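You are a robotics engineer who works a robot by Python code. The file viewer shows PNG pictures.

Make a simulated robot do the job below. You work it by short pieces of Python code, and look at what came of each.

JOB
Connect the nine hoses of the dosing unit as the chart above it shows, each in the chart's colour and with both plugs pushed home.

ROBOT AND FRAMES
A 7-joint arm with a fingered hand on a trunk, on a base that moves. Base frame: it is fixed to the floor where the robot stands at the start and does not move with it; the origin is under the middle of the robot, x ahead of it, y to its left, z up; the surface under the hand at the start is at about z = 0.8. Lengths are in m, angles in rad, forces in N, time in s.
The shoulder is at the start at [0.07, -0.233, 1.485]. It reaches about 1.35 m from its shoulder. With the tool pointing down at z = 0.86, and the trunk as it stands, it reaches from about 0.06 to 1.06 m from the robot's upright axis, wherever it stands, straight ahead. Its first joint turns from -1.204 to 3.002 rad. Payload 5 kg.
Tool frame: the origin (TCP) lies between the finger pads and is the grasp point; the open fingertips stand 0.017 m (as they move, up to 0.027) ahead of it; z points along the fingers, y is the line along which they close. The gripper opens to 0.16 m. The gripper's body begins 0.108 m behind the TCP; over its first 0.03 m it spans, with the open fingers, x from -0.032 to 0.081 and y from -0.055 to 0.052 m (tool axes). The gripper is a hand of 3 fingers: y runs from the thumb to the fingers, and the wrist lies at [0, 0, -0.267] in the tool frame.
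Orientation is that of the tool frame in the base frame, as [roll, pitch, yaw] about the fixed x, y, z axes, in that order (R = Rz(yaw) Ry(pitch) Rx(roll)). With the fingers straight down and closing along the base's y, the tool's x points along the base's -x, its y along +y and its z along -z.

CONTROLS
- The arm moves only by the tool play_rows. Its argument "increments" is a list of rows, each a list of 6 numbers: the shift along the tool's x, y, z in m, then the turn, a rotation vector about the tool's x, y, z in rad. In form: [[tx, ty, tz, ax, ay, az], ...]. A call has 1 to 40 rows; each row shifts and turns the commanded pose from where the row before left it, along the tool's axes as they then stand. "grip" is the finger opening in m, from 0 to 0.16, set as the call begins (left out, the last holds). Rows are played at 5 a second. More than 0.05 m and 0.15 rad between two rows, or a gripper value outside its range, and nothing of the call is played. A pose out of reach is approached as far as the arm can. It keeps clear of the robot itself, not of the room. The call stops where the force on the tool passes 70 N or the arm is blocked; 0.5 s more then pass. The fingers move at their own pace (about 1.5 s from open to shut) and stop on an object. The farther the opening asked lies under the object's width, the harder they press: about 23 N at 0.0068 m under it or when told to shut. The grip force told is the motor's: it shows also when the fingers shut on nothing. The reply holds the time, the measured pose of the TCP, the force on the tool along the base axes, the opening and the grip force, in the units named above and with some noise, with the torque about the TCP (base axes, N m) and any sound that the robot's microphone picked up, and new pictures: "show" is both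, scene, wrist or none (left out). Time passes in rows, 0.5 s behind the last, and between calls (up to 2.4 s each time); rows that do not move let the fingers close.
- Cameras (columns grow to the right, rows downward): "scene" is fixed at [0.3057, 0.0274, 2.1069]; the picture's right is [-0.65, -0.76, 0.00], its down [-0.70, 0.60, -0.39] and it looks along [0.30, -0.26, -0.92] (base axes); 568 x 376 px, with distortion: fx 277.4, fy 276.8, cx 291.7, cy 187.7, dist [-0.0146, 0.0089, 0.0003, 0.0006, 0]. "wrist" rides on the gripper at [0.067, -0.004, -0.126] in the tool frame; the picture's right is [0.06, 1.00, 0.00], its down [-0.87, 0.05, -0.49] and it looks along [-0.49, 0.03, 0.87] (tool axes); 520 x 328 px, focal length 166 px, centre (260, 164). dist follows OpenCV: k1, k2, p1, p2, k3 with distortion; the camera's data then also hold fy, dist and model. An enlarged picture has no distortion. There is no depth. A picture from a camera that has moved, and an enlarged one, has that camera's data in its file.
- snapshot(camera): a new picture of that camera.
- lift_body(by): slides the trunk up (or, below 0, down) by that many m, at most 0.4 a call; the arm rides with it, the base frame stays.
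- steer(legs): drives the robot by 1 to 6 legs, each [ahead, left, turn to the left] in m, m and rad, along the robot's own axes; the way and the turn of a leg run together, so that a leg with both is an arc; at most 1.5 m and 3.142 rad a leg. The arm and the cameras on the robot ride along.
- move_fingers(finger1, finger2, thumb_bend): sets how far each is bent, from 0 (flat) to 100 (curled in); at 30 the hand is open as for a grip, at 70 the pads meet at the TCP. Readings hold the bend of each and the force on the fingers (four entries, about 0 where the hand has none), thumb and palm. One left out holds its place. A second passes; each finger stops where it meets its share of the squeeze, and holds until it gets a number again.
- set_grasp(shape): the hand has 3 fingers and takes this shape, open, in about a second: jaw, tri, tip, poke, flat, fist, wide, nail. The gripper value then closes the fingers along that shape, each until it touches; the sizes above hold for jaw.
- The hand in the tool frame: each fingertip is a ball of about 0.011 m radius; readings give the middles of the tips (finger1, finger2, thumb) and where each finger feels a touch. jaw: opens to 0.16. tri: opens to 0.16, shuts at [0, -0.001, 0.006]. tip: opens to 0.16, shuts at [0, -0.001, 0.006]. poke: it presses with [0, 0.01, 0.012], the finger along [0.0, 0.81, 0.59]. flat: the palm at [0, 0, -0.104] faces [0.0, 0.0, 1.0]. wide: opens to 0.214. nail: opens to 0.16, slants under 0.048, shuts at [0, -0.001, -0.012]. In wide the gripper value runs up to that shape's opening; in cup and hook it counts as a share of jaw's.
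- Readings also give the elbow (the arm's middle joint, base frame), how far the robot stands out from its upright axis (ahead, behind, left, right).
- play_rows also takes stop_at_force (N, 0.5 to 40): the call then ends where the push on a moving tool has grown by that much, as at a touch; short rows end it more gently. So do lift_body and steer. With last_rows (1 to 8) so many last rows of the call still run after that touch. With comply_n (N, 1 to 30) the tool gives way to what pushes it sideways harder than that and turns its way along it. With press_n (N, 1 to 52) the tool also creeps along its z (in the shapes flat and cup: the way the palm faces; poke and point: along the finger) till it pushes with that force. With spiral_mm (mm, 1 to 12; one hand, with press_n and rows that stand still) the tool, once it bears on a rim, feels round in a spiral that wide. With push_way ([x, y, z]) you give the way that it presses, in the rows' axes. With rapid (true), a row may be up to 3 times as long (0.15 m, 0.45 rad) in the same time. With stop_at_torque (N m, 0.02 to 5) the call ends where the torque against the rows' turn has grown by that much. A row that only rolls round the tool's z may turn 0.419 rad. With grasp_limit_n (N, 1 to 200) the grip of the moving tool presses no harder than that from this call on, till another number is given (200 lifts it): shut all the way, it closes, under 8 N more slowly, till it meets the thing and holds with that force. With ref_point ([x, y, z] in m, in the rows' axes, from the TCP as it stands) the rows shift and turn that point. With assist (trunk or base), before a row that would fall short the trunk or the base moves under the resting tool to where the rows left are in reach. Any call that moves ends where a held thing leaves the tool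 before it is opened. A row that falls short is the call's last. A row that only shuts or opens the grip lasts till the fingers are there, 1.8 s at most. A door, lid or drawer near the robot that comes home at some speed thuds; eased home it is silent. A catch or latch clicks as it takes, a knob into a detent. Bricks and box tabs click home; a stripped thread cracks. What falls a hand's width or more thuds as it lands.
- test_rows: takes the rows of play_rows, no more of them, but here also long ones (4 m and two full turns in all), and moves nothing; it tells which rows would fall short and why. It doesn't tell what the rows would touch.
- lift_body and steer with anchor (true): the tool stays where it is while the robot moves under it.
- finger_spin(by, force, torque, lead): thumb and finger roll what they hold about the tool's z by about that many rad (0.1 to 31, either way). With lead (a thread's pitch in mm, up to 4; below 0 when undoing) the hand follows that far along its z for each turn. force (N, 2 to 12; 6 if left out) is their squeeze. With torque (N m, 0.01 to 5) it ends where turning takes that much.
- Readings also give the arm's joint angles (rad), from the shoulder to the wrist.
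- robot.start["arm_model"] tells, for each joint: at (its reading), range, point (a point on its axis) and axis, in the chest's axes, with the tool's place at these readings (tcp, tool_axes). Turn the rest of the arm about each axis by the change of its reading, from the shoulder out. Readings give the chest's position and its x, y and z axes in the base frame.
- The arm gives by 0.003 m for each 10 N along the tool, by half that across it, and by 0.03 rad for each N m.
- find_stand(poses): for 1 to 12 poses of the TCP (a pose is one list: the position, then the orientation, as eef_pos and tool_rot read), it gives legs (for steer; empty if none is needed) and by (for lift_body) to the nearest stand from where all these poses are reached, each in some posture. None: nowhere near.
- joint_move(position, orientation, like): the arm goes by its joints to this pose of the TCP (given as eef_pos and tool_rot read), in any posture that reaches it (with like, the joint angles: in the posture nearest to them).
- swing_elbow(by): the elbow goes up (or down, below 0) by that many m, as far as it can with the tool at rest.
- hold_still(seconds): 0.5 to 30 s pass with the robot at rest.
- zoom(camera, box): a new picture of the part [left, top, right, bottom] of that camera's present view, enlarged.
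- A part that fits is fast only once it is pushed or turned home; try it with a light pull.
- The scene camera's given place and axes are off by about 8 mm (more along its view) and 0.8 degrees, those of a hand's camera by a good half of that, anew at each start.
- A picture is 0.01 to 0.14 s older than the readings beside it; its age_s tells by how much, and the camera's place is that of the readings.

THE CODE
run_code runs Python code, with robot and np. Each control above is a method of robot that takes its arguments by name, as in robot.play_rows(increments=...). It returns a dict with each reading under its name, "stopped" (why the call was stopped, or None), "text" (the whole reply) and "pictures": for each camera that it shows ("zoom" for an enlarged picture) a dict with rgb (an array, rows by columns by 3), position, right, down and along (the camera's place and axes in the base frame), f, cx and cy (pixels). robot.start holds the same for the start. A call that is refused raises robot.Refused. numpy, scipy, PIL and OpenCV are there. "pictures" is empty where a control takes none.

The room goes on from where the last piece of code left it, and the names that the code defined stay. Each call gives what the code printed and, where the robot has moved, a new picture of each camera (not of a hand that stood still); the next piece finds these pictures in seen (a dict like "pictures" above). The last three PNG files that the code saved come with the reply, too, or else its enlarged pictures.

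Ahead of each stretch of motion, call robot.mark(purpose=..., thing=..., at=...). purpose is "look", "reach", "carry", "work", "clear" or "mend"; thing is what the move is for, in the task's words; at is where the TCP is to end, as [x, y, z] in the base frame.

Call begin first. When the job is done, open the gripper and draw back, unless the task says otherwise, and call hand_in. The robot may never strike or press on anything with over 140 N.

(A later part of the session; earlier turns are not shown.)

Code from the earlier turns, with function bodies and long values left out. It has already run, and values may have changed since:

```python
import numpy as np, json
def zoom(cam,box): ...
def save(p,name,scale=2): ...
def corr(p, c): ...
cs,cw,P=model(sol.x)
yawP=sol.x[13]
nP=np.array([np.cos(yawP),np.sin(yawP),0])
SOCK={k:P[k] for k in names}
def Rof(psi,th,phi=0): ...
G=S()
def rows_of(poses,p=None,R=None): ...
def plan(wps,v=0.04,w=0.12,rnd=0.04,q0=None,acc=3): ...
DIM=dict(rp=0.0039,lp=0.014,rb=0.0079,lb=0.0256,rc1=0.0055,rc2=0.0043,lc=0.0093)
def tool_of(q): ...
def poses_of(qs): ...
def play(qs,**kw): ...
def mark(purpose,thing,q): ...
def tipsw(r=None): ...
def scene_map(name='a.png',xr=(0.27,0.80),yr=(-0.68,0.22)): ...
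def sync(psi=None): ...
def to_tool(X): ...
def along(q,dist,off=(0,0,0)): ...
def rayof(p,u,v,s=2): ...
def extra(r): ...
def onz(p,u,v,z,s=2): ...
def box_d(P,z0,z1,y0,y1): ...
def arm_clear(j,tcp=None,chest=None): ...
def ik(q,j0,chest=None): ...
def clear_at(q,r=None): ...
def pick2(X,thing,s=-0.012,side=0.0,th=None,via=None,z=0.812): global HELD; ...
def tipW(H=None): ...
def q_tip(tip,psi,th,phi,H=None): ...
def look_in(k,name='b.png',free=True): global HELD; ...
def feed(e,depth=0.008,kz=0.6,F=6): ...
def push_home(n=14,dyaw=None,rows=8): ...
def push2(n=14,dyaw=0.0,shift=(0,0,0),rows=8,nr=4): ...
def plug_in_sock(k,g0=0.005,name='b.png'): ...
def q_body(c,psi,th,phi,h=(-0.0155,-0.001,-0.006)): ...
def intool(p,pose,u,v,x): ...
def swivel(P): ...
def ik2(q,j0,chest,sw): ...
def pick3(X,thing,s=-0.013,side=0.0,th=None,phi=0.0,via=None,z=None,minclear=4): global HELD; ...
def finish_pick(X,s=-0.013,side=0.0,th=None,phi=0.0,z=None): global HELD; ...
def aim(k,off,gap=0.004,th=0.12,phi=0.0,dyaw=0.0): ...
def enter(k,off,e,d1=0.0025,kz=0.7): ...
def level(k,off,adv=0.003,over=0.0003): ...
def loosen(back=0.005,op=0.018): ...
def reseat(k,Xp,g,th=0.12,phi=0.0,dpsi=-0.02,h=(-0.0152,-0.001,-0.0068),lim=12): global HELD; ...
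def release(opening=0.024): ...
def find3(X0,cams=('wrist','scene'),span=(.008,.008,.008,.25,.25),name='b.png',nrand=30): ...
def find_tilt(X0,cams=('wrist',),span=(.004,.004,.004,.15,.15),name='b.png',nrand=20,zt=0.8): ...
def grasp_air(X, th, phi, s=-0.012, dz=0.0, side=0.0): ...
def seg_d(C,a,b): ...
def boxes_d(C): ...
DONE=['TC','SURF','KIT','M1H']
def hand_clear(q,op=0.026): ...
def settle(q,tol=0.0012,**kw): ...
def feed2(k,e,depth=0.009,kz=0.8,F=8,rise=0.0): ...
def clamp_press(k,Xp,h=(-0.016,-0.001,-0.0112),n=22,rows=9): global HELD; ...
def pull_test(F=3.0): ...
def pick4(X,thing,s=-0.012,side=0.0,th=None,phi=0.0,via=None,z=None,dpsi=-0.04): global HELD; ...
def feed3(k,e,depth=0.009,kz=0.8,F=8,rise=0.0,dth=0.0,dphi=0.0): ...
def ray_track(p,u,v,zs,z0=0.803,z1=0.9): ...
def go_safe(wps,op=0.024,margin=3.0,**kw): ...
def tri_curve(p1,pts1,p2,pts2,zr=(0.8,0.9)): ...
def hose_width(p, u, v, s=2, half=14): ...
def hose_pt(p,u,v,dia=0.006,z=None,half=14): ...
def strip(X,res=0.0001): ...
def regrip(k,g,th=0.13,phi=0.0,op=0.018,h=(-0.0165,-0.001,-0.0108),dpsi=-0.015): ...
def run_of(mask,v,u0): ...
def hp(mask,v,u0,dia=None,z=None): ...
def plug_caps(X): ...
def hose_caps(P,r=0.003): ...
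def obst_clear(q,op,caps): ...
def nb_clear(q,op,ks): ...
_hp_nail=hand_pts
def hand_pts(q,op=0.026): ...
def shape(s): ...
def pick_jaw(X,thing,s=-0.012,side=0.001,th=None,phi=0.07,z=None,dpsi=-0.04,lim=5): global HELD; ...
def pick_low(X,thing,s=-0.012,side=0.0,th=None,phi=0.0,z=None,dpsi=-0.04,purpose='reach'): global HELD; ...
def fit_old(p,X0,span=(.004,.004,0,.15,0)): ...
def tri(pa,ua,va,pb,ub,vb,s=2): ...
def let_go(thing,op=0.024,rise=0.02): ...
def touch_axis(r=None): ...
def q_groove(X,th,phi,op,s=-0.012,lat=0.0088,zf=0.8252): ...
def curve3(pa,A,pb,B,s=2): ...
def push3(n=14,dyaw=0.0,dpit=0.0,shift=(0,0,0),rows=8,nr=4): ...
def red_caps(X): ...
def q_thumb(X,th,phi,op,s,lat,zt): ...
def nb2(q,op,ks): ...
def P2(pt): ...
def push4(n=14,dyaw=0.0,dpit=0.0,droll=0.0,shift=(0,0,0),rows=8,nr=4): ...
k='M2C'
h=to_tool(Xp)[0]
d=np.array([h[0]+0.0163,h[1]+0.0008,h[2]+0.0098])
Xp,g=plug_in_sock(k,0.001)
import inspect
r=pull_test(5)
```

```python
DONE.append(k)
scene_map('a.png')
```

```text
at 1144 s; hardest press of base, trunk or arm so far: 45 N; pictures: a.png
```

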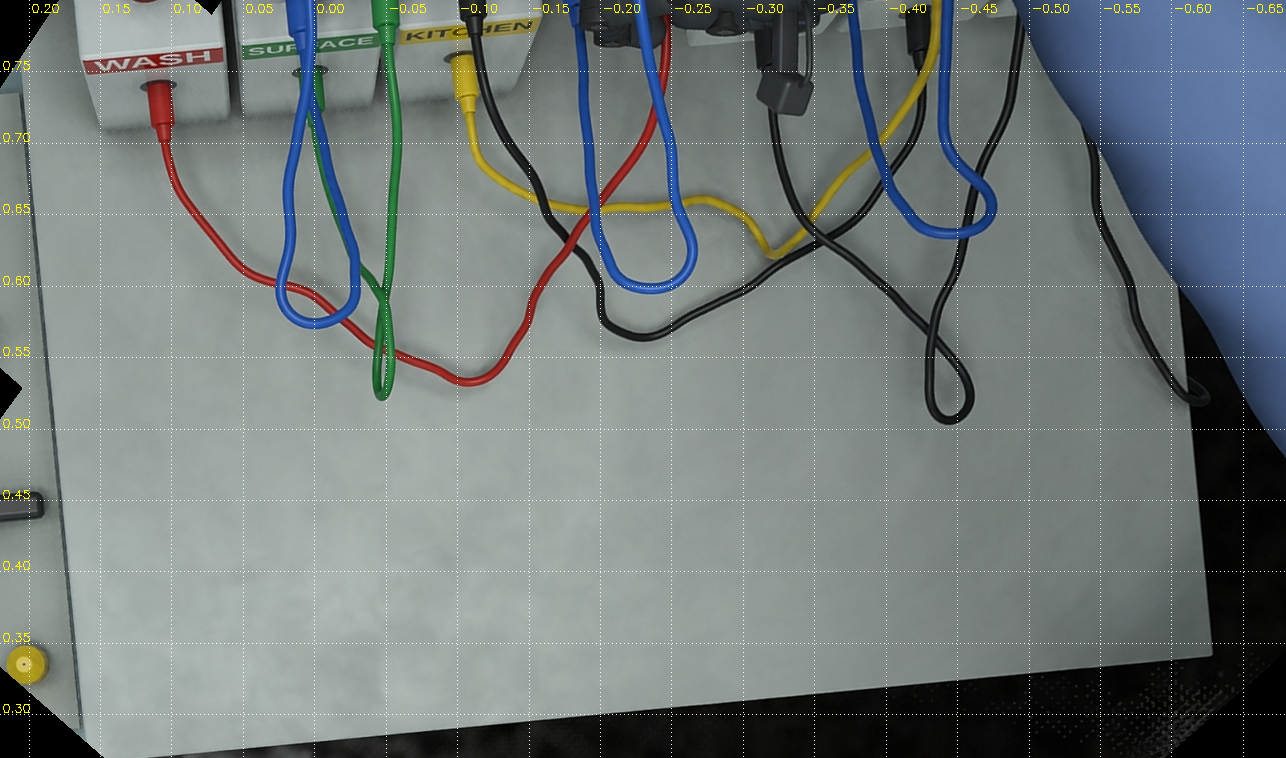

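```python
z=zoom('scene',[225,135,320,225]); save(z,'a.png') if 'save' in globals() else None
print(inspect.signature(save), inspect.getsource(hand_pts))
print({k:SOCK[k].round(3).tolist() for k in SOCK})
sync(); q0=G.q.copy(); print(q0)
up=-G.R[:,2]
for op in (0.016,0.02):
    print(op,nb2(q0,op,['M1O','M2H','M3H','W2']),hand_clear(q0,op))
    for d in(0.01,0.02,0.03,0.04):
        q=q0+np.r_[up*d-nP*0.003,0,0,0]; print(d,q.round(3),nb2(q,op,['M2C','M2H','W2']),hand_clear(q,op),clear_at(q))
```

```text
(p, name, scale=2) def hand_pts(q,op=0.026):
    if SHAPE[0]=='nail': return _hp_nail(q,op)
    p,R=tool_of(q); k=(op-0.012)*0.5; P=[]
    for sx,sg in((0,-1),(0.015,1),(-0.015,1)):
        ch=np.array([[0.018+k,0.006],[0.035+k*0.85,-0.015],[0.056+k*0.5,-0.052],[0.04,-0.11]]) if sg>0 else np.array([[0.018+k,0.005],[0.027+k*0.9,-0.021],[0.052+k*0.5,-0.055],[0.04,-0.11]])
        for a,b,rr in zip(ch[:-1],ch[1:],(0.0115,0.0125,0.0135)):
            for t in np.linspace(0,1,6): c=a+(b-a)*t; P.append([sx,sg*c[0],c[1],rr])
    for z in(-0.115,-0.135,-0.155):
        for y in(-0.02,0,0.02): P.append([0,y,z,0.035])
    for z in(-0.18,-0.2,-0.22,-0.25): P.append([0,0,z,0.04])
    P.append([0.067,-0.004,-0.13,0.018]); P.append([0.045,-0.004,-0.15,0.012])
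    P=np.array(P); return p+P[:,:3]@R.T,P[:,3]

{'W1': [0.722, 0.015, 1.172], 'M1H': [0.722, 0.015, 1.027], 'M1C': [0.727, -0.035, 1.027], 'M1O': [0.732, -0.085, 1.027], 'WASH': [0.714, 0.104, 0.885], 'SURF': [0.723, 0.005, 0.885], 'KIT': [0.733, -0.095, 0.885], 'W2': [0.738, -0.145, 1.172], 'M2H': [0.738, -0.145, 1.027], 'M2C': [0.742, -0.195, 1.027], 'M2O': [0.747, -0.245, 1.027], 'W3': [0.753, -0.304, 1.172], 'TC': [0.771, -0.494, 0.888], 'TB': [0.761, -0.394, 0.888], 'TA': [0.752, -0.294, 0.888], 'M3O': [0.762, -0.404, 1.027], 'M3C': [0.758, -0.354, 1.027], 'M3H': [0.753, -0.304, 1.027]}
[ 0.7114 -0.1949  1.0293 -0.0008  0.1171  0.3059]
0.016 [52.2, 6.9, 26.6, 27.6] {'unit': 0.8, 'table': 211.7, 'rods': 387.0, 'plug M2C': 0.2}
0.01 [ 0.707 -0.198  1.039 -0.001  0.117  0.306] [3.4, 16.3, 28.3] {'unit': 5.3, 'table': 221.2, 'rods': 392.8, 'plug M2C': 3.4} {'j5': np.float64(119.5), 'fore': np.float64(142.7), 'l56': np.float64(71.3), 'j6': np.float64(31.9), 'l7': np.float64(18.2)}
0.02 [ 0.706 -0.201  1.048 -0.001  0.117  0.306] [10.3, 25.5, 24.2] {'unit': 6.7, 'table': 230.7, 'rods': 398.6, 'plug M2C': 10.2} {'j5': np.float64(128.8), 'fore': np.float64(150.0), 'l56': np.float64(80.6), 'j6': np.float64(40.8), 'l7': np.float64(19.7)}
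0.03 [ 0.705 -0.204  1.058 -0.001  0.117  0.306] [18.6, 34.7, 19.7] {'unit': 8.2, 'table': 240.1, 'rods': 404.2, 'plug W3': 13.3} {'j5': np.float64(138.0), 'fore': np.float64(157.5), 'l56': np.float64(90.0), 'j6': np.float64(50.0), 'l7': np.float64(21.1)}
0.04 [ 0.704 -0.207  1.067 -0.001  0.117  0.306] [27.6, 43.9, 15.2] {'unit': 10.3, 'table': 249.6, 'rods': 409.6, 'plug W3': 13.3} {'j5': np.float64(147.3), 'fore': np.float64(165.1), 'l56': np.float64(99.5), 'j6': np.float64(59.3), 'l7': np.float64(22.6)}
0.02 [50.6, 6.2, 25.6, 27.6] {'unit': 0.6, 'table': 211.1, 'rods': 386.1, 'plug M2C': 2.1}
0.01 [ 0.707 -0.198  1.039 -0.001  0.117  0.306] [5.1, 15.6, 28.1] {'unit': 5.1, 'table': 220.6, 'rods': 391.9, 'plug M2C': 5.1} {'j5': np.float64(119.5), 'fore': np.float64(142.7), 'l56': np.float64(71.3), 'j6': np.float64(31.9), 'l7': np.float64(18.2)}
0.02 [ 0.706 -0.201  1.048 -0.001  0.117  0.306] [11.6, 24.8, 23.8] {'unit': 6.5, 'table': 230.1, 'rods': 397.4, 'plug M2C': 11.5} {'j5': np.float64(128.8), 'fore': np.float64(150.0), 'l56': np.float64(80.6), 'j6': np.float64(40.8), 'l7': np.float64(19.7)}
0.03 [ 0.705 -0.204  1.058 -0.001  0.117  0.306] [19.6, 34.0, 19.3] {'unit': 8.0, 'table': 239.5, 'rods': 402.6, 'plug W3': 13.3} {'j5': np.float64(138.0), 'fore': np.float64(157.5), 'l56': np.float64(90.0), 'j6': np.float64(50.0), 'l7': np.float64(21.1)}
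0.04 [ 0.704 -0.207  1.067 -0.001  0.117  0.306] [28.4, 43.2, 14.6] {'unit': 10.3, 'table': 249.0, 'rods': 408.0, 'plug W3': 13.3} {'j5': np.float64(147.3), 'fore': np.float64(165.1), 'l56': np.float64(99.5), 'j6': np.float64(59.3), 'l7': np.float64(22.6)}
at 1144 s; hardest press of base, trunk or arm so far: 45 N; pictures: a.png
```

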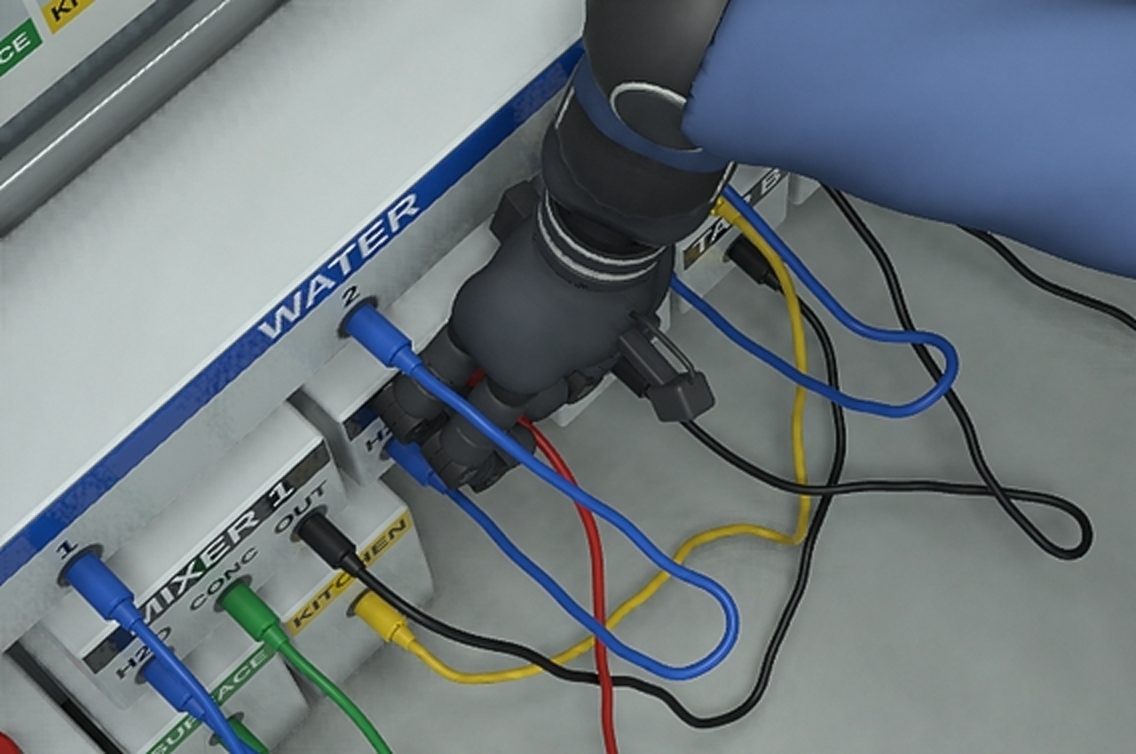

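```python
B2=[(0.703,-0.148,1.172),(0.64,-0.16,1.155),(0.58,-0.172,1.125),(0.545,-0.185,1.095),(0.538,-0.182,1.06),(0.57,-0.165,1.03),(0.64,-0.152,1.022),(0.703,-0.148,1.027)]
B3=[(0.718,-0.307,1.172),(0.66,-0.32,1.15),(0.61,-0.335,1.115),(0.575,-0.355,1.095),(0.568,-0.35,1.06),(0.60,-0.33,1.03),(0.66,-0.313,1.022),(0.718,-0.307,1.027)]
K1c=[(0.727,-0.407,1.027),(0.66,-0.41,1.01),(0.58,-0.40,0.975),(0.51,-0.395,0.955),(0.49,-0.405,0.93),(0.51,-0.42,0.905),(0.58,-0.37,0.885),(0.65,-0.31,0.88),(0.717,-0.297,0.888)]
sync(); q0=G.q.copy(); up=-G.R[:,2]
w=[q0+np.r_[up*0.024-nP*0.004,0,0,0],[0.685,-0.228,1.058,0.06,0.13,0.10],[0.60,-0.252,1.07,0.12,0.08,0.0],[0.465,-0.275,1.08,0.15,0.03,0],[0.46,-0.47,1.05,0.3,0.03,0],[0.615,-0.54,0.93,0.4,0.1,0]]
qs=plan(w,v=0.035,rnd=0.06)
for q in qs[::2]: print(q.round(3),[round(1000*obst_clear(q,0.02,hose_caps(c))[0]) for c in (B2,B3,K1c)],min({**hand_clear(q,0.02),**clear_at(q)}.items(),key=lambda t:t[1]))
```

```text
[ 0.708 -0.198  1.039 -0.001  0.117  0.306] [17, 14, 121] ('unit', 4.0)
[ 0.685 -0.223  1.057  0.049  0.124  0.142] [18, 19, 117] ('plug M2C', 19.5)
[ 0.623 -0.245  1.067  0.102  0.094  0.03 ] [4, 6, 123] ('plug W3', 69.4)
[ 0.558 -0.259  1.073  0.129  0.065  0.001] [-2, 19, 128] ('plug W3', 126.6)
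[ 0.493 -0.276  1.077  0.148  0.041  0.   ] [42, 62, 134] ('plug W3', 186.1)
[ 0.464 -0.332  1.071  0.194  0.03   0.   ] [98, 86, 116] ('plug W3', 217.4)
[ 0.462 -0.398  1.061  0.245  0.03   0.   ] [152, 85, 101] ('plug W3', 233.6)
[ 0.472 -0.461  1.043  0.296  0.035  0.   ] [206, 97, 88] ('table', 231.3)
[ 0.515 -0.495  1.007  0.336  0.055  0.   ] [231, 84, 62] ('table', 194.9)
[ 0.565 -0.517  0.969  0.368  0.077  0.   ] [256, 95, 51] ('table', 156.0)
[ 0.607 -0.536  0.936  0.395  0.096  0.   ] [287, 128, 52] ('plug TC', 117.9)
at 1144 s; hardest press of base, trunk or arm so far: 45 N; pictures: none, as the robot has not moved
```

```python
w=[q0+np.r_[up*0.024-nP*0.004,0,0,0],[0.685,-0.228,1.058,0.06,0.13,0.10],[0.62,-0.247,1.07,0.15,0.08,0.0],[0.56,-0.269,1.08,0.25,0.05,0.0],[0.465,-0.29,1.085,0.3,0.03,0],[0.46,-0.47,1.05,0.35,0.03,0],[0.60,-0.54,0.94,0.4,0.1,0]]
qs=plan(w,v=0.035,rnd=0.06)
print([[round(1000*obst_clear(q,0.018,hose_caps(c))[0]) for c in (B2,B3)] for q in qs[:11]])
mark('clear','red hose plug in M2C',np.array(w[4]))
release(0.018)
qs=plan(w,v=0.035,rnd=0.06)
i=int(np.argmax(qs[:,1]<-0.30))
print(robot.test_rows(increments=rows_of(poses_of(qs)))['text'][:300])
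r=play(qs[:i],stop_at_force=None) if False else play(qs[:i]); extra(r); tipsw()
if not r['stopped']:
    mark('reach','black hose from TAP C',np.array(w[-1]))
    r=play(qs[i:],grip=0.04); extra(r); tipsw()
```

```text
[[18, 14], [19, 16], [18, 19], [12, 15], [5, 5], [2, -2], [10, 13], [27, 29], [56, 54], [88, 73], [113, 85]]
every row is in reach
fingertips at the last pose, as now bent (base frame): [[0.577, -0.526, 0.939], [0.605, -0.514, 0.942], [0.607, -0.558, 0.942]]
t 1148.6 pos [0.4942, -0.2855, 1.0704] F [0.2, 0.6, 0.6] open 0.0185 ff 0.1 stop None j [1.696, 1.11, -1.943, 1.847, -1.272, -0.044, 0.433]
   pinch [ 0.4937 -0.2856  1.0824  0.2824  0.042  -0.0046] off mm [-0.1  0.8 -0.5] rot mrad [-2.8 -7.  -3.1]
  F [0.2, 0.6, 0.6] forces [0.0, 0.1, 0.0] ff 0.1 tips [[0.0149, 0.0199, -0.0124], [-0.0147, 0.0203, -0.0121], [0.0, -0.0213, -0.013]] 
  world [[0.4738, -0.2706, 1.0821], [0.5021, -0.262, 1.083], [0.4996, -0.3061, 1.0835]] touch [] t 1148.6
t 1151.4 pos [0.598, -0.5375, 0.9299] F [-0.5, 0.4, -0.1] open 0.0381 ff 0.1 stop None j [1.497, 1.037, -2.035, 1.129, -0.967, 0.201, -0.234]
   pinch [ 0.5969 -0.538   0.9418  0.3948  0.103   0.0016] off mm [-3.1  2.   1.8] rot mrad [ 2.6 -2.2 -5.2]
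  F [-0.5, 0.4, -0.1] forces [0.1, 0.0, 0.0] ff 0.1 tips [[0.0155, 0.0312, -0.0116], [-0.0152, 0.0315, -0.0124], [0.0001, -0.0317, -0.0127]] 
  world [[0.5707, -0.5151, 0.9399], [0.5987, -0.5031, 0.9438], [0.6089, -0.5673, 0.9425]] touch [] t 1151.4
at 1151 s; hardest press of base, trunk or arm so far: 45 N; pictures: scene, wrist
```

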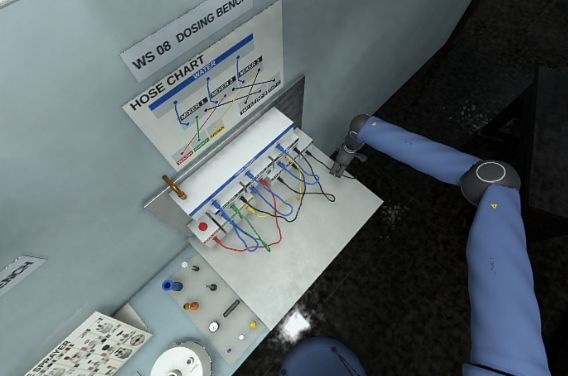

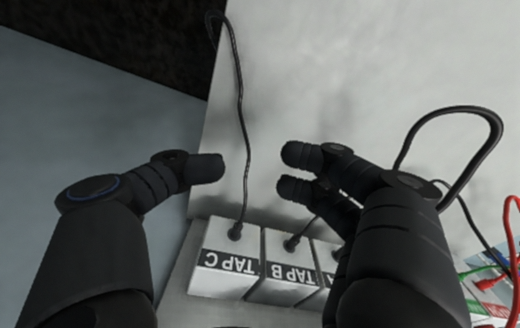

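```python
pw=zoom('wrist',[150,0,350,260]); save(pw,'a.png',scale=1)
ps=zoom('scene',[295,135,385,205]); save(ps,'b.png',scale=1)
pe=zoom('wrist',[170,0,270,80]); save(pe,'c.png',scale=1)
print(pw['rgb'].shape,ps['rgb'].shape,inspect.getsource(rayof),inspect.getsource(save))
```

```text
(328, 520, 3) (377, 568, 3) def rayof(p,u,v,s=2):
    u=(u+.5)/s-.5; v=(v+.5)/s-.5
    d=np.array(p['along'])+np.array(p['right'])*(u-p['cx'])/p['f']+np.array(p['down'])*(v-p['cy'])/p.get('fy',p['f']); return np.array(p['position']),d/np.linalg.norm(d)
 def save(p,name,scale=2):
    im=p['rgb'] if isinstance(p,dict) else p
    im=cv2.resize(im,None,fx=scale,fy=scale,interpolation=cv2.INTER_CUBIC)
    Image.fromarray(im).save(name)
at 1151 s; hardest press of base, trunk or arm so far: 45 N; pictures: a.png, b.png, c.png
```

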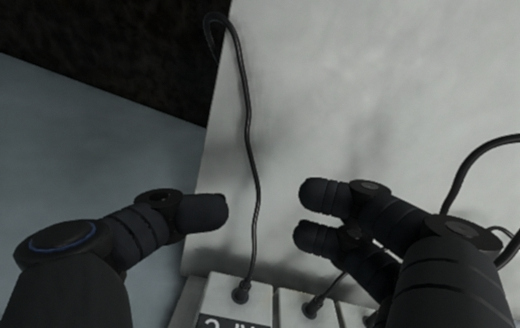

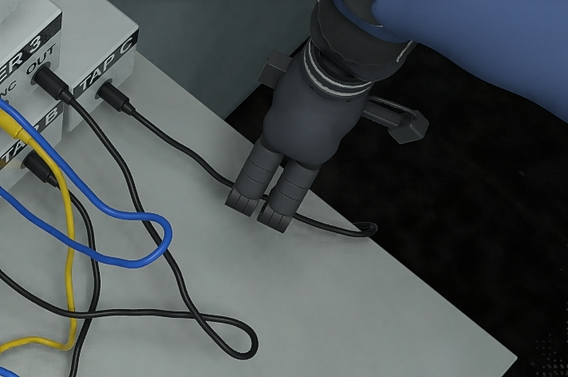

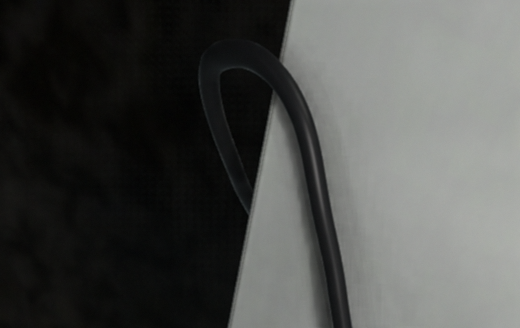

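```python
A=[(133,112),(150,127),(170,141),(190,153),(205,165),(217,176),(230,184),(300,218),(330,228),(360,234)]
B=[(248,279),(252,260),(255,235),(257,210),(258,192),(255,172),(249,148),(248,130),(249,110),(246,85),(241,55),(235,33),(226,20),(215,16)]
C2=curve3(corr(ps,cs),A,corr(pw,cw),B,s=1)
print(np.cumsum(np.linalg.norm(np.diff(C2,axis=0),axis=1)).round(3))
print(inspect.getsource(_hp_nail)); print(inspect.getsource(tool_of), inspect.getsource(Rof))
```

```text
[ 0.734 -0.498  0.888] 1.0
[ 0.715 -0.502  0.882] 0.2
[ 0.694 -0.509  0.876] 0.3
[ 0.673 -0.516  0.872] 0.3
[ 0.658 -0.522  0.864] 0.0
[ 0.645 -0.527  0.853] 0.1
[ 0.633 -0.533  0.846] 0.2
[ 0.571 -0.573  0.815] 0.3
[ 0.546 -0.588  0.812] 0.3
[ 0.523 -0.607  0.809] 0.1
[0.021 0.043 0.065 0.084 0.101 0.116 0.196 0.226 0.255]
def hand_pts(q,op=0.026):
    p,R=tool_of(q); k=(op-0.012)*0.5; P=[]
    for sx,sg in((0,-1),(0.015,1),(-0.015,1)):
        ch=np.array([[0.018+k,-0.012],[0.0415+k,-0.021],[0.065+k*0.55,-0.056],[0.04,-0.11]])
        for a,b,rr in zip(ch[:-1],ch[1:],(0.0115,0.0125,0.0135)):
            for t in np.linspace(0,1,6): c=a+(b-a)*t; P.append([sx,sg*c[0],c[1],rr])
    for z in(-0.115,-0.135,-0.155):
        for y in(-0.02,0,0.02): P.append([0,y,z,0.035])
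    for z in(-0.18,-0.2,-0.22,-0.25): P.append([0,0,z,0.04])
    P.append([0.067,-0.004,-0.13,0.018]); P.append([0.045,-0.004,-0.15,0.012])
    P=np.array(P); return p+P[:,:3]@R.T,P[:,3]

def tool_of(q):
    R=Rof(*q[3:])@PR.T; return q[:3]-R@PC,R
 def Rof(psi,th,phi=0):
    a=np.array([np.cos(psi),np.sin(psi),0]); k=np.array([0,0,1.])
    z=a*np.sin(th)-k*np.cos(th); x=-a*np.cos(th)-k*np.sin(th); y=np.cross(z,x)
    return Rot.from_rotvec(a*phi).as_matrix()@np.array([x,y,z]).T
at 1151 s; hardest press of base, trunk or arm so far: 45 N; pictures: none, as the robot has not moved
```

```python
sync()
qc=np.array([0.668,-0.511,0.838,0.33,0.12,0.2])
w=[[0.655,-0.523,0.90,0.35,0.12,0.15],[0.668,-0.518,0.862,0.33,0.12,0.2],qc]
mark('reach','black hose from TAP C',qc)
r=go_safe(w,op=0.04,v=0.025,rnd=0.02)
r=robot.play_rows(increments=[[0]*6],grip=0.0,grasp_limit_n=13); G.last=r; extra(r); tipsw(); print(r['opening'],r['bend'])
```

```text
least room plug TC 52.9 at row 5 of 8
t 1154.1 pos [0.6701, -0.5095, 0.8241] F [-0.6, 1.4, -0.2] open 0.0381 ff 0.1 stop None j [1.25, 0.661, -2.098, 0.412, -0.911, 0.737, -0.307]
   pinch [ 0.6695 -0.5122  0.8358  0.3327  0.1214  0.1992] off mm [ 1.5 -1.2 -2.2] rot mrad [-0.3 -1.6  2.4]
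  F [-0.2, -0.1, -0.2] forces [0.1, 0.0, 0.0] ff 9.8 tips [[0.0154, 0.0068, -0.0114], [-0.0146, 0.0068, -0.0122], [0.0003, -0.0101, -0.0136]] 
  world [[0.6534, -0.5081, 0.8356], [0.6817, -0.4992, 0.84], [0.673, -0.5197, 0.8362]] touch [] t 1156.2
0.0002 [76.0, 75.0, 84.0]
at 1156 s; hardest press of base, trunk or arm so far: 45 N; pictures: scene, wrist
```

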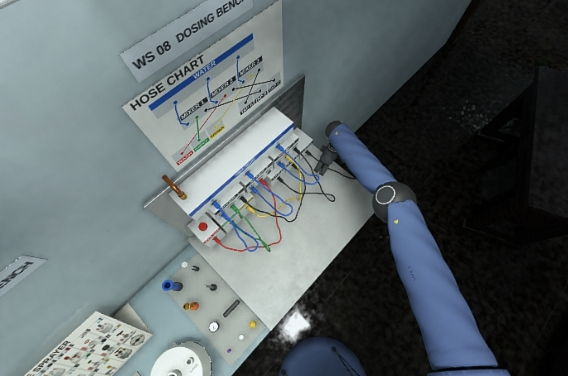

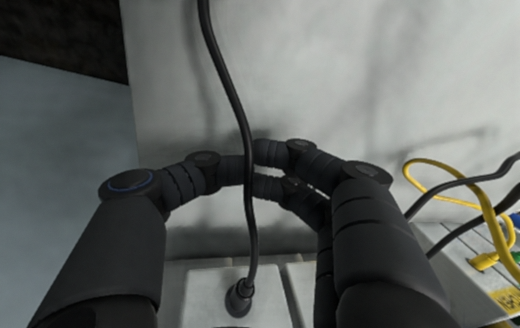

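```python
sync()
w=[[0.64,-0.517,0.862,0.38,0.1,0.42],[0.55,-0.56,0.925,0.35,0.05,0.48],[0.465,-0.592,1.0,0.28,0.0,0.48],[0.425,-0.59,1.065,0.25,0.0,0.48]]
mark('carry','free end of the black hose',np.array(w[-1]))
r=go_safe(w,op=0.006,v=0.02,rnd=0.05,stop_at_force=4.5); tipsw(); print(r['opening'],r['bend'])
```

```text
least room plug TC 58.0 at row 0 of 20
t 1165.9 pos [0.5052, -0.5703, 0.9534] F [0.7, 1.3, -0.7] open 0.0002 ff 12.4 stop stopped in row 13: the force on the tool changed by as much as was asked; the commanded pose now lies on the row's line, as far along as the tool got j [1.491, 0.955, -2.262, 0.756, -1.18, 0.93, -0.489]
   pinch [ 0.5066 -0.5756  0.9641  0.315   0.0248  0.4775] off mm [0. 0. 0.] rot mrad [0. 0. 0.]
  F [0.7, 1.3, -0.7] forces [0.0, 0.1, 0.1] ff 12.4 tips [[0.015, 0.003, -0.0129], [-0.0152, 0.0029, -0.0129], [-0.0002, -0.0086, -0.0148]] 
  world [[0.4916, -0.578, 0.9659], [0.5204, -0.569, 0.9665], [0.5095, -0.5841, 0.9626]] touch [] t 1165.9
0.0002 [77.0, 77.0, 85.0]
at 1166 s; hardest press of base, trunk or arm so far: 45 N; pictures: scene, wrist
```

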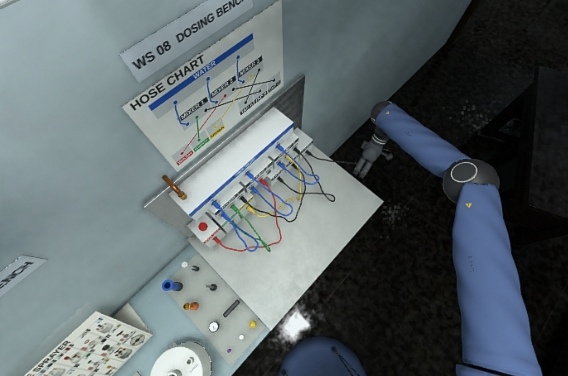

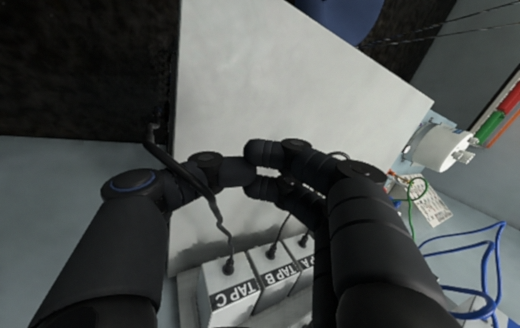

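```python
pw=zoom('wrist',[100,70,300,230]); save(np.clip((pw['rgb']/255.)**0.6*255,0,255).astype(np.uint8),'a.png',scale=2)
ps=zoom('scene',[295,115,415,205]); save(np.clip((ps['rgb']/255.)**0.7*255,0,255).astype(np.uint8),'b.png',scale=2)
print(G.last['text'])
```

```text
time: 1165.9
eef_pos: [0.5052, -0.5703, 0.9534]
tool_rot: [2.664, 0.022, -2.838]
wrist_force: [0.7, 1.3, -0.7]
moment: [0.02, 0.02, 0.1]
opening: 0.0002
finger_force: 12.4
shape: nail
bend: [77.0, 77.0, 85.0]
finger forces: [0.0, 0.1, 0.0, 0.0, 0.1, 0.0]
fingertips: [[0.015, 0.003, -0.0129], [-0.0152, 0.0029, -0.0129], [-0.0002, -0.0086, -0.0148]]
joint angles: [1.491, 0.955, -2.262, 0.756, -1.18, 0.93, -0.489]
elbow: [0.2111, -0.4784, 1.476]
joints allow a turn about the tool's z of: [3.665, -2.793]
trunk travel left (down, up): [-0.919, 0.021]
robot x, y, heading: [-0.2045, 0.1973, -0.007]
stands out: [0.821, 0.28, 0.28, 0.937]
chest position: [-0.1935, 0.186, 1.5282]
chest axes: [[1.0, -0.0065, -0.0047], [0.0065, 1.0, 0.0064], [0.0047, -0.0064, 1.0]]
hardest press of base, trunk or arm so far: 45 N
stopped in row 13: the force on the tool changed by as much as was asked; the commanded pose now lies on the row's line, as far along as the tool got
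at 1169 s; hardest press of base, trunk or arm so far: 45 N; pictures: a.png, b.png
```

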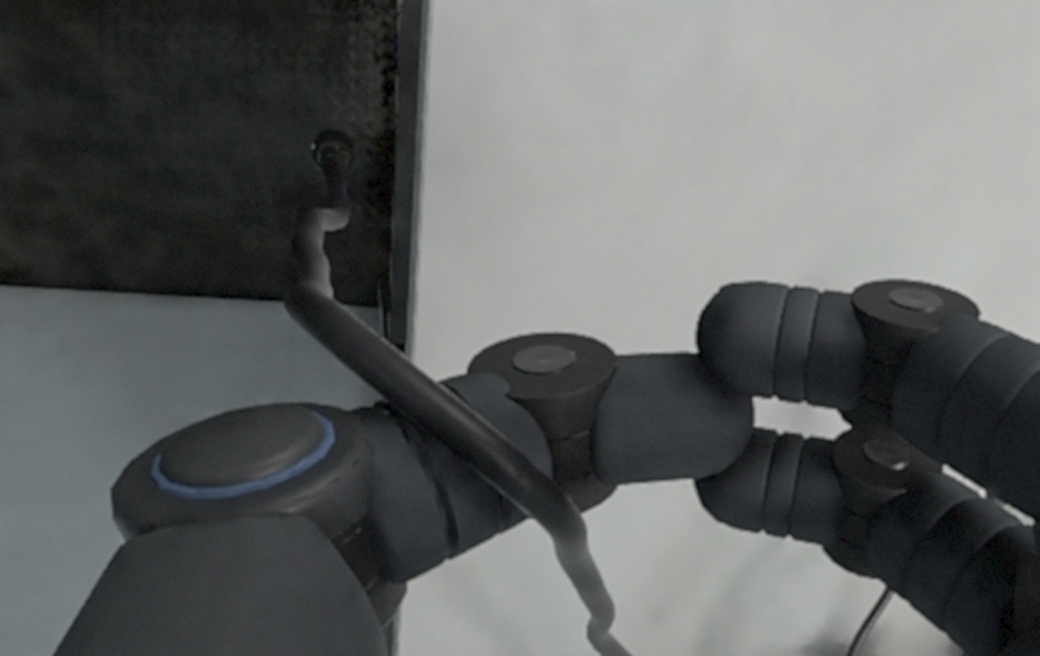

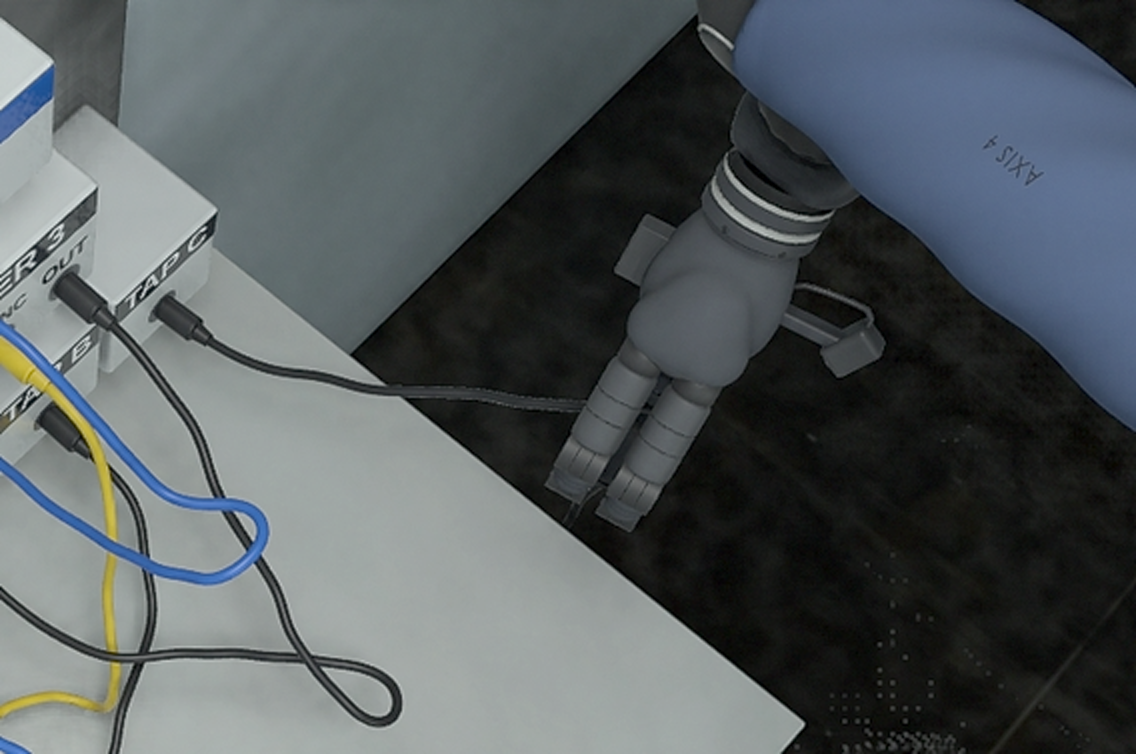

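```python
sync()
w=[[0.455,-0.59,1.0,0.28,0.0,0.42],[0.415,-0.59,1.06,0.25,0.0,0.40]]
mark('carry','free end of the black hose',np.array(w[-1]))
r=go_safe(w,op=0.006,v=0.02,rnd=0.05,stop_at_force=4.5); tipsw(); print(r['opening'],r['bend'])
def br(p,g=0.6): return np.clip((p['rgb']/255.)**g*255,0,255).astype(np.uint8)
pw=zoom('wrist',[100,70,300,230]); save(br(pw),'a.png',scale=2)
ps=zoom('scene',[295,115,415,205]); save(br(ps,0.7),'b.png',scale=2)
```

```text
least room plug TC 233.2 at row 0 of 9
t 1174.2 pos [0.4976, -0.57, 0.956] F [2.2, 1.1, -0.6] open 0.0002 ff 13.2 stop stopped in row 2: the force on the tool changed by as much as was asked; the commanded pose now lies on the row's line, as far along as the tool got j [1.504, 0.979, -2.244, 0.794, -1.185, 0.89, -0.475]
   pinch [ 0.499  -0.5753  0.9667  0.3103  0.0213  0.4705] off mm [0. 0. 0.] rot mrad [0. 0. 0.]
  F [2.2, 1.1, -0.6] forces [0.1, 0.0, 0.0] ff 13.2 tips [[0.015, 0.003, -0.0129], [-0.0152, 0.0029, -0.0129], [-0.0002, -0.0086, -0.0148]] 
  world [[0.484, -0.5775, 0.9686], [0.5128, -0.5687, 0.9691], [0.5019, -0.5837, 0.9653]] touch [] t 1174.2
0.0002 [77.0, 77.0, 85.0]
at 1176 s; hardest press of base, trunk or arm so far: 45 N; pictures: scene, wrist, a.png, b.png
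```

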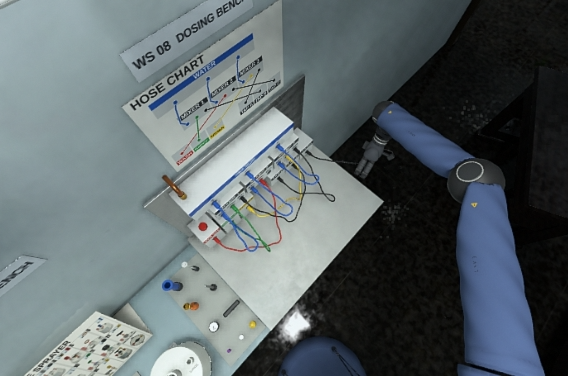

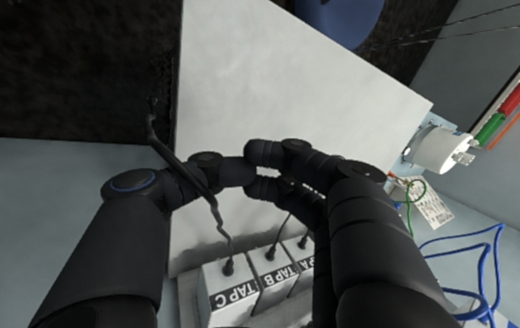

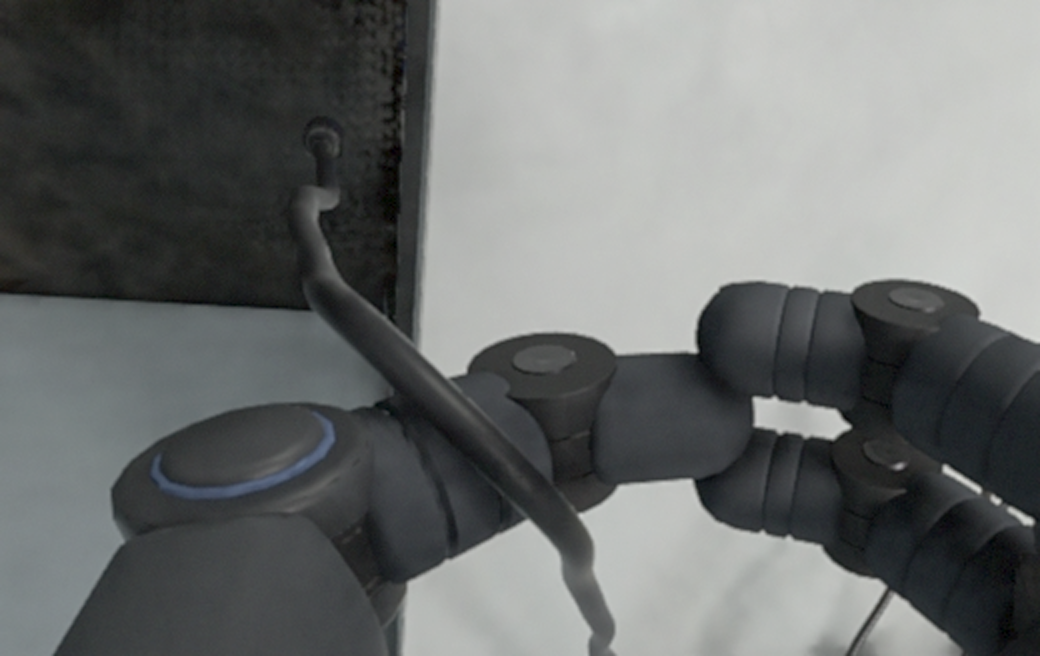

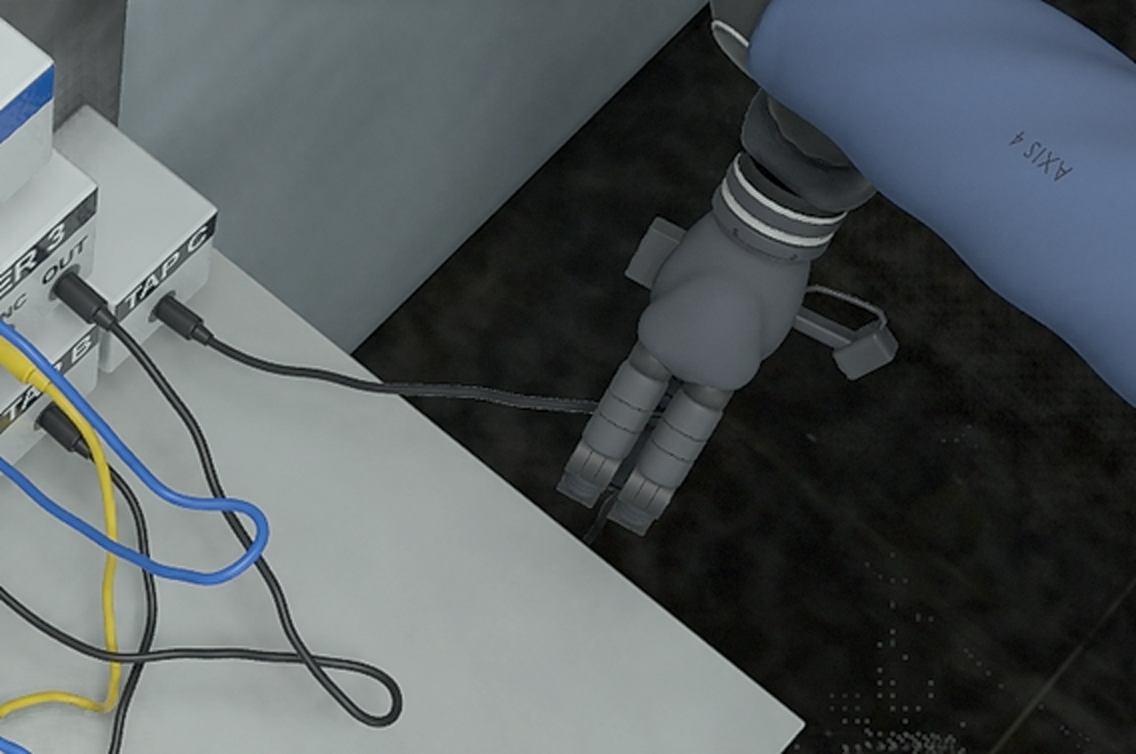

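```python
sync()
w=[[0.485,-0.592,0.905,0.33,0.02,0.42],[0.44,-0.62,0.865,0.38,0.02,0.40],[0.372,-0.645,0.855,0.40,0.02,0.40]]
mark('carry','free end of the black hose',np.array(w[-1]))
r=go_safe(w,op=0.006,v=0.02,rnd=0.04,stop_at_force=4.5); tipsw(); print(r['opening'],r['bend'])
pw=zoom('wrist',[100,30,340,230]); save(br(pw),'a.png',scale=2)
ps=zoom('scene',[295,115,425,225]); save(br(ps,0.7),'b.png',scale=2)
```

```text
least room plug TC 233.8 at row 1 of 13
t 1184.5 pos [0.4621, -0.5995, 0.8705] F [3.7, 2.2, -0.1] open 0.0002 ff 13.3 stop stopped in row 7: the force on the tool changed by as much as was asked; the commanded pose now lies on the row's line, as far along as the tool got j [1.361, 0.986, -2.203, 0.761, -1.058, 0.827, -0.489]
   pinch [ 0.4636 -0.604   0.8815  0.3531  0.0163  0.4065] off mm [0. 0. 0.] rot mrad [0. 0. 0.]
  F [3.7, 2.2, -0.1] forces [0.2, 0.1, 0.0] ff 13.3 tips [[0.015, 0.003, -0.0129], [-0.0152, 0.0029, -0.0129], [-0.0002, -0.0086, -0.0148]] 
  world [[0.4486, -0.6069, 0.8833], [0.477, -0.5967, 0.8837], [0.4668, -0.6124, 0.8807]] touch [] t 1184.5
0.0002 [77.0, 77.0, 85.0]
at 1186 s; hardest press of base, trunk or arm so far: 45 N; pictures: scene, wrist, a.png, b.png
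```

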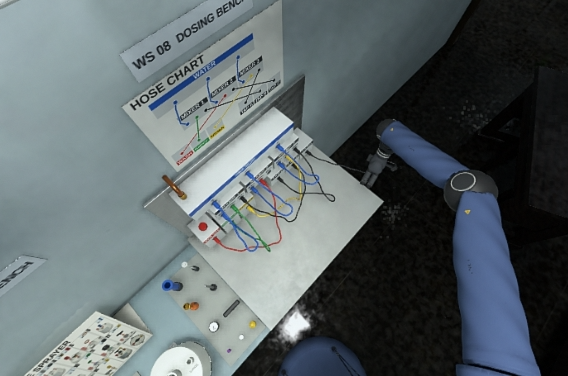

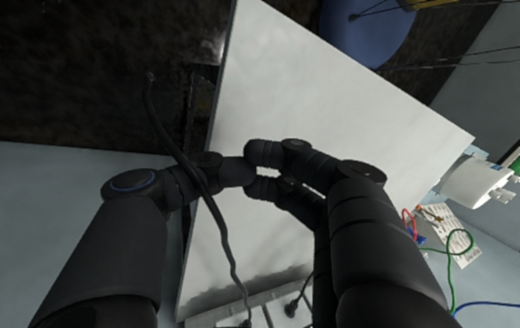

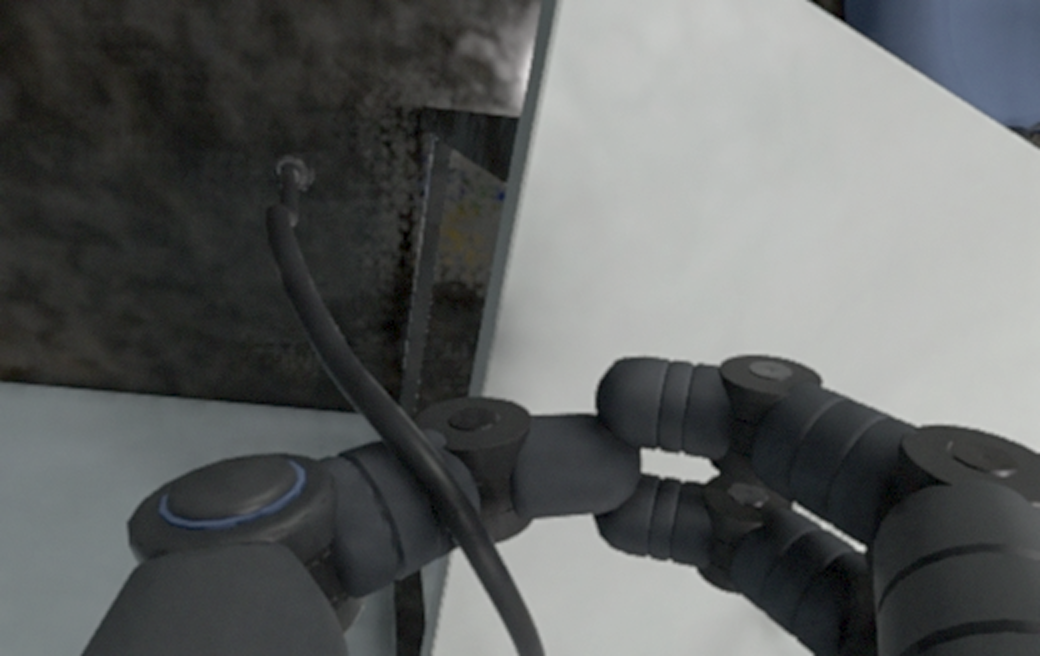

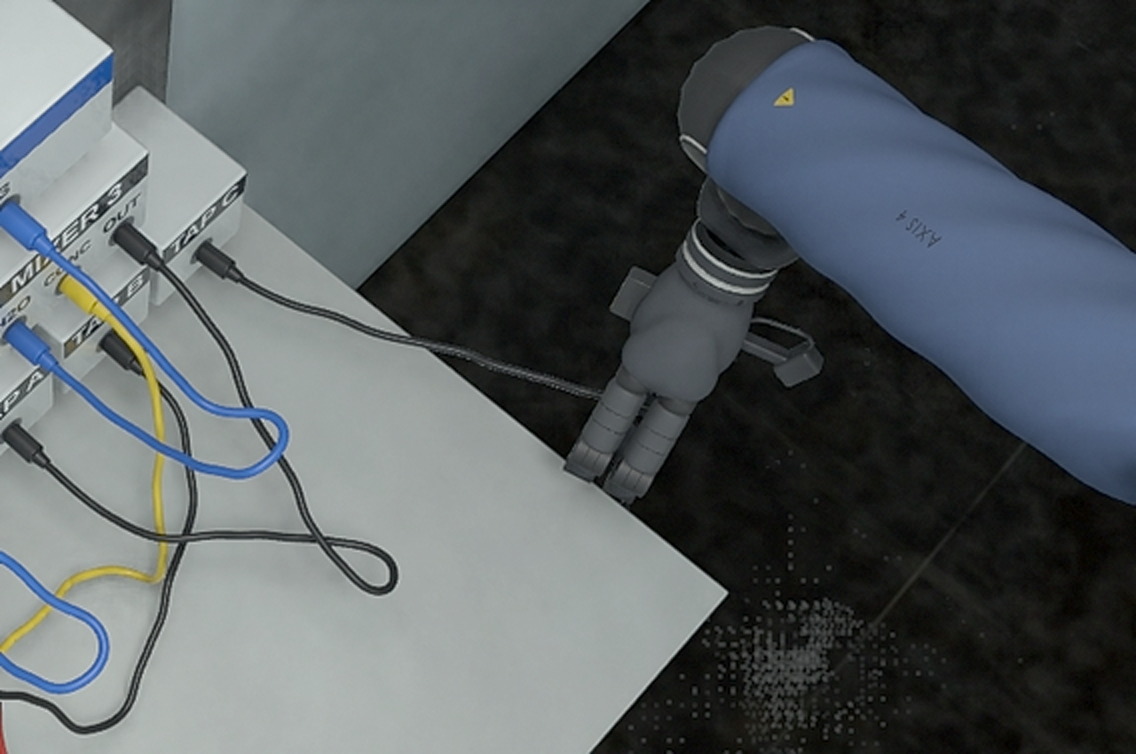

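```python
pz=zoom('wrist',[128,58,178,96]); save(br(pz,0.45),'a.png',scale=2); print(pz['f'],pz['cx'],pz['cy'],pz['position'])
print(DIM)
```

```text
1431.1 1183.6 914.9 [ 0.4158 -0.6724  0.9844]
{'rp': 0.0039, 'lp': 0.014, 'rb': 0.0079, 'lb': 0.0256, 'rc1': 0.0055, 'rc2': 0.0043, 'lc': 0.0093}
at 1188 s; hardest press of base, trunk or arm so far: 45 N; pictures: a.png
```

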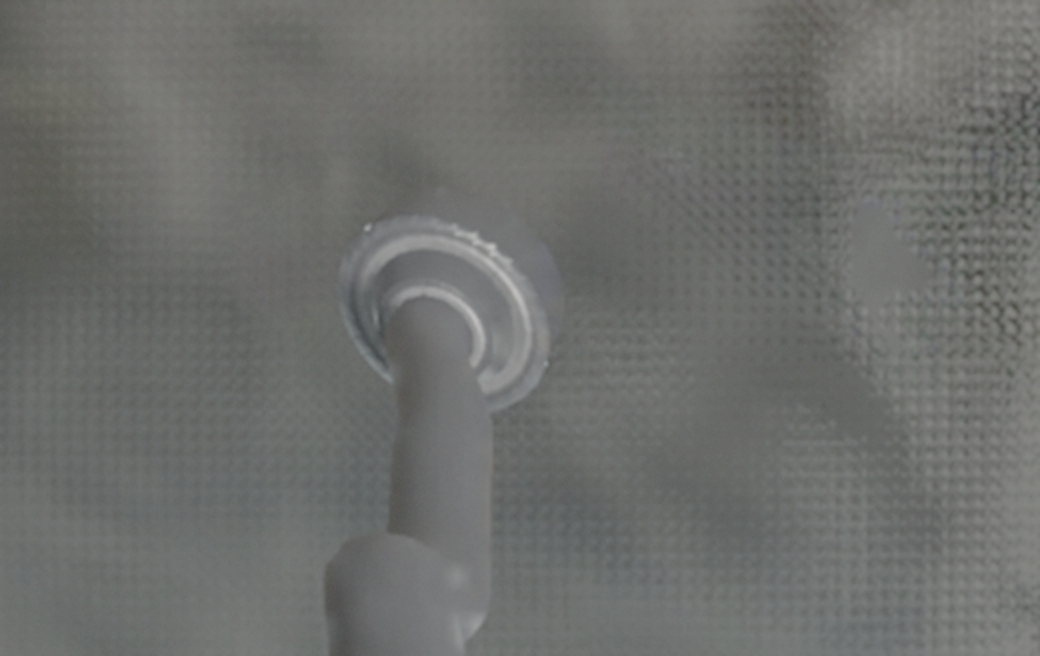

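```python
o,d=rayof(corr(pz,cw),445,313); P=o+d*0.251/(d@np.array(pz['along'])); print('plug shoulder',P.round(3))
sync()
for w in ([[0.485,-0.68,0.84,0.6,0.02,0.35],[0.455,-0.705,0.775,0.65,0.02,0.32],[0.40,-0.72,0.755,0.65,0.02,0.32]],
          [[0.48,-0.68,0.84,0.6,0.1,0.35],[0.445,-0.70,0.785,0.65,0.2,0.32],[0.39,-0.715,0.765,0.65,0.2,0.32]]):
    qs=plan(w,v=0.02,rnd=0.04); print(robot.test_rows(increments=rows_of(poses_of(qs)))['text'])
    def bench(q):
        C,rr=hand_pts(q,0.006); dy=np.maximum(0,(-0.628+0.095*(C[:,0]-0.34))-C[:,1]); dz=np.maximum(0,C[:,2]-0.8); return (np.hypot(dy,dz)-rr).min()
    print([round(bench(q)*1000) for q in qs])
```

```text
plug shoulder [ 0.449 -0.698  0.655]
would fall short: row 6 (row 6: joint 3 at its end (1 is at the shoulder); short by 0.021 m and 0.035 rad; another posture of the arm reaches the last pose; with assist the robot looks for a place from which the rows are in reach)
fingertips at the last pose, as now bent (base frame): [[0.388, -0.727, 0.755], [0.413, -0.709, 0.756], [0.407, -0.727, 0.754]]
[63, 59, 57, 52, 48, 45, 38, 35, 36, 38, 39, 40, 40]
every row is in reach
fingertips at the last pose, as now bent (base frame): [[0.378, -0.721, 0.763], [0.402, -0.705, 0.769], [0.396, -0.722, 0.764]]
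[63, 59, 57, 53, 49, 47, 41, 36, 36, 38, 40, 41, 42]
at 1192 s; hardest press of base, trunk or arm so far: 45 N; pictures: scene, wrist
```

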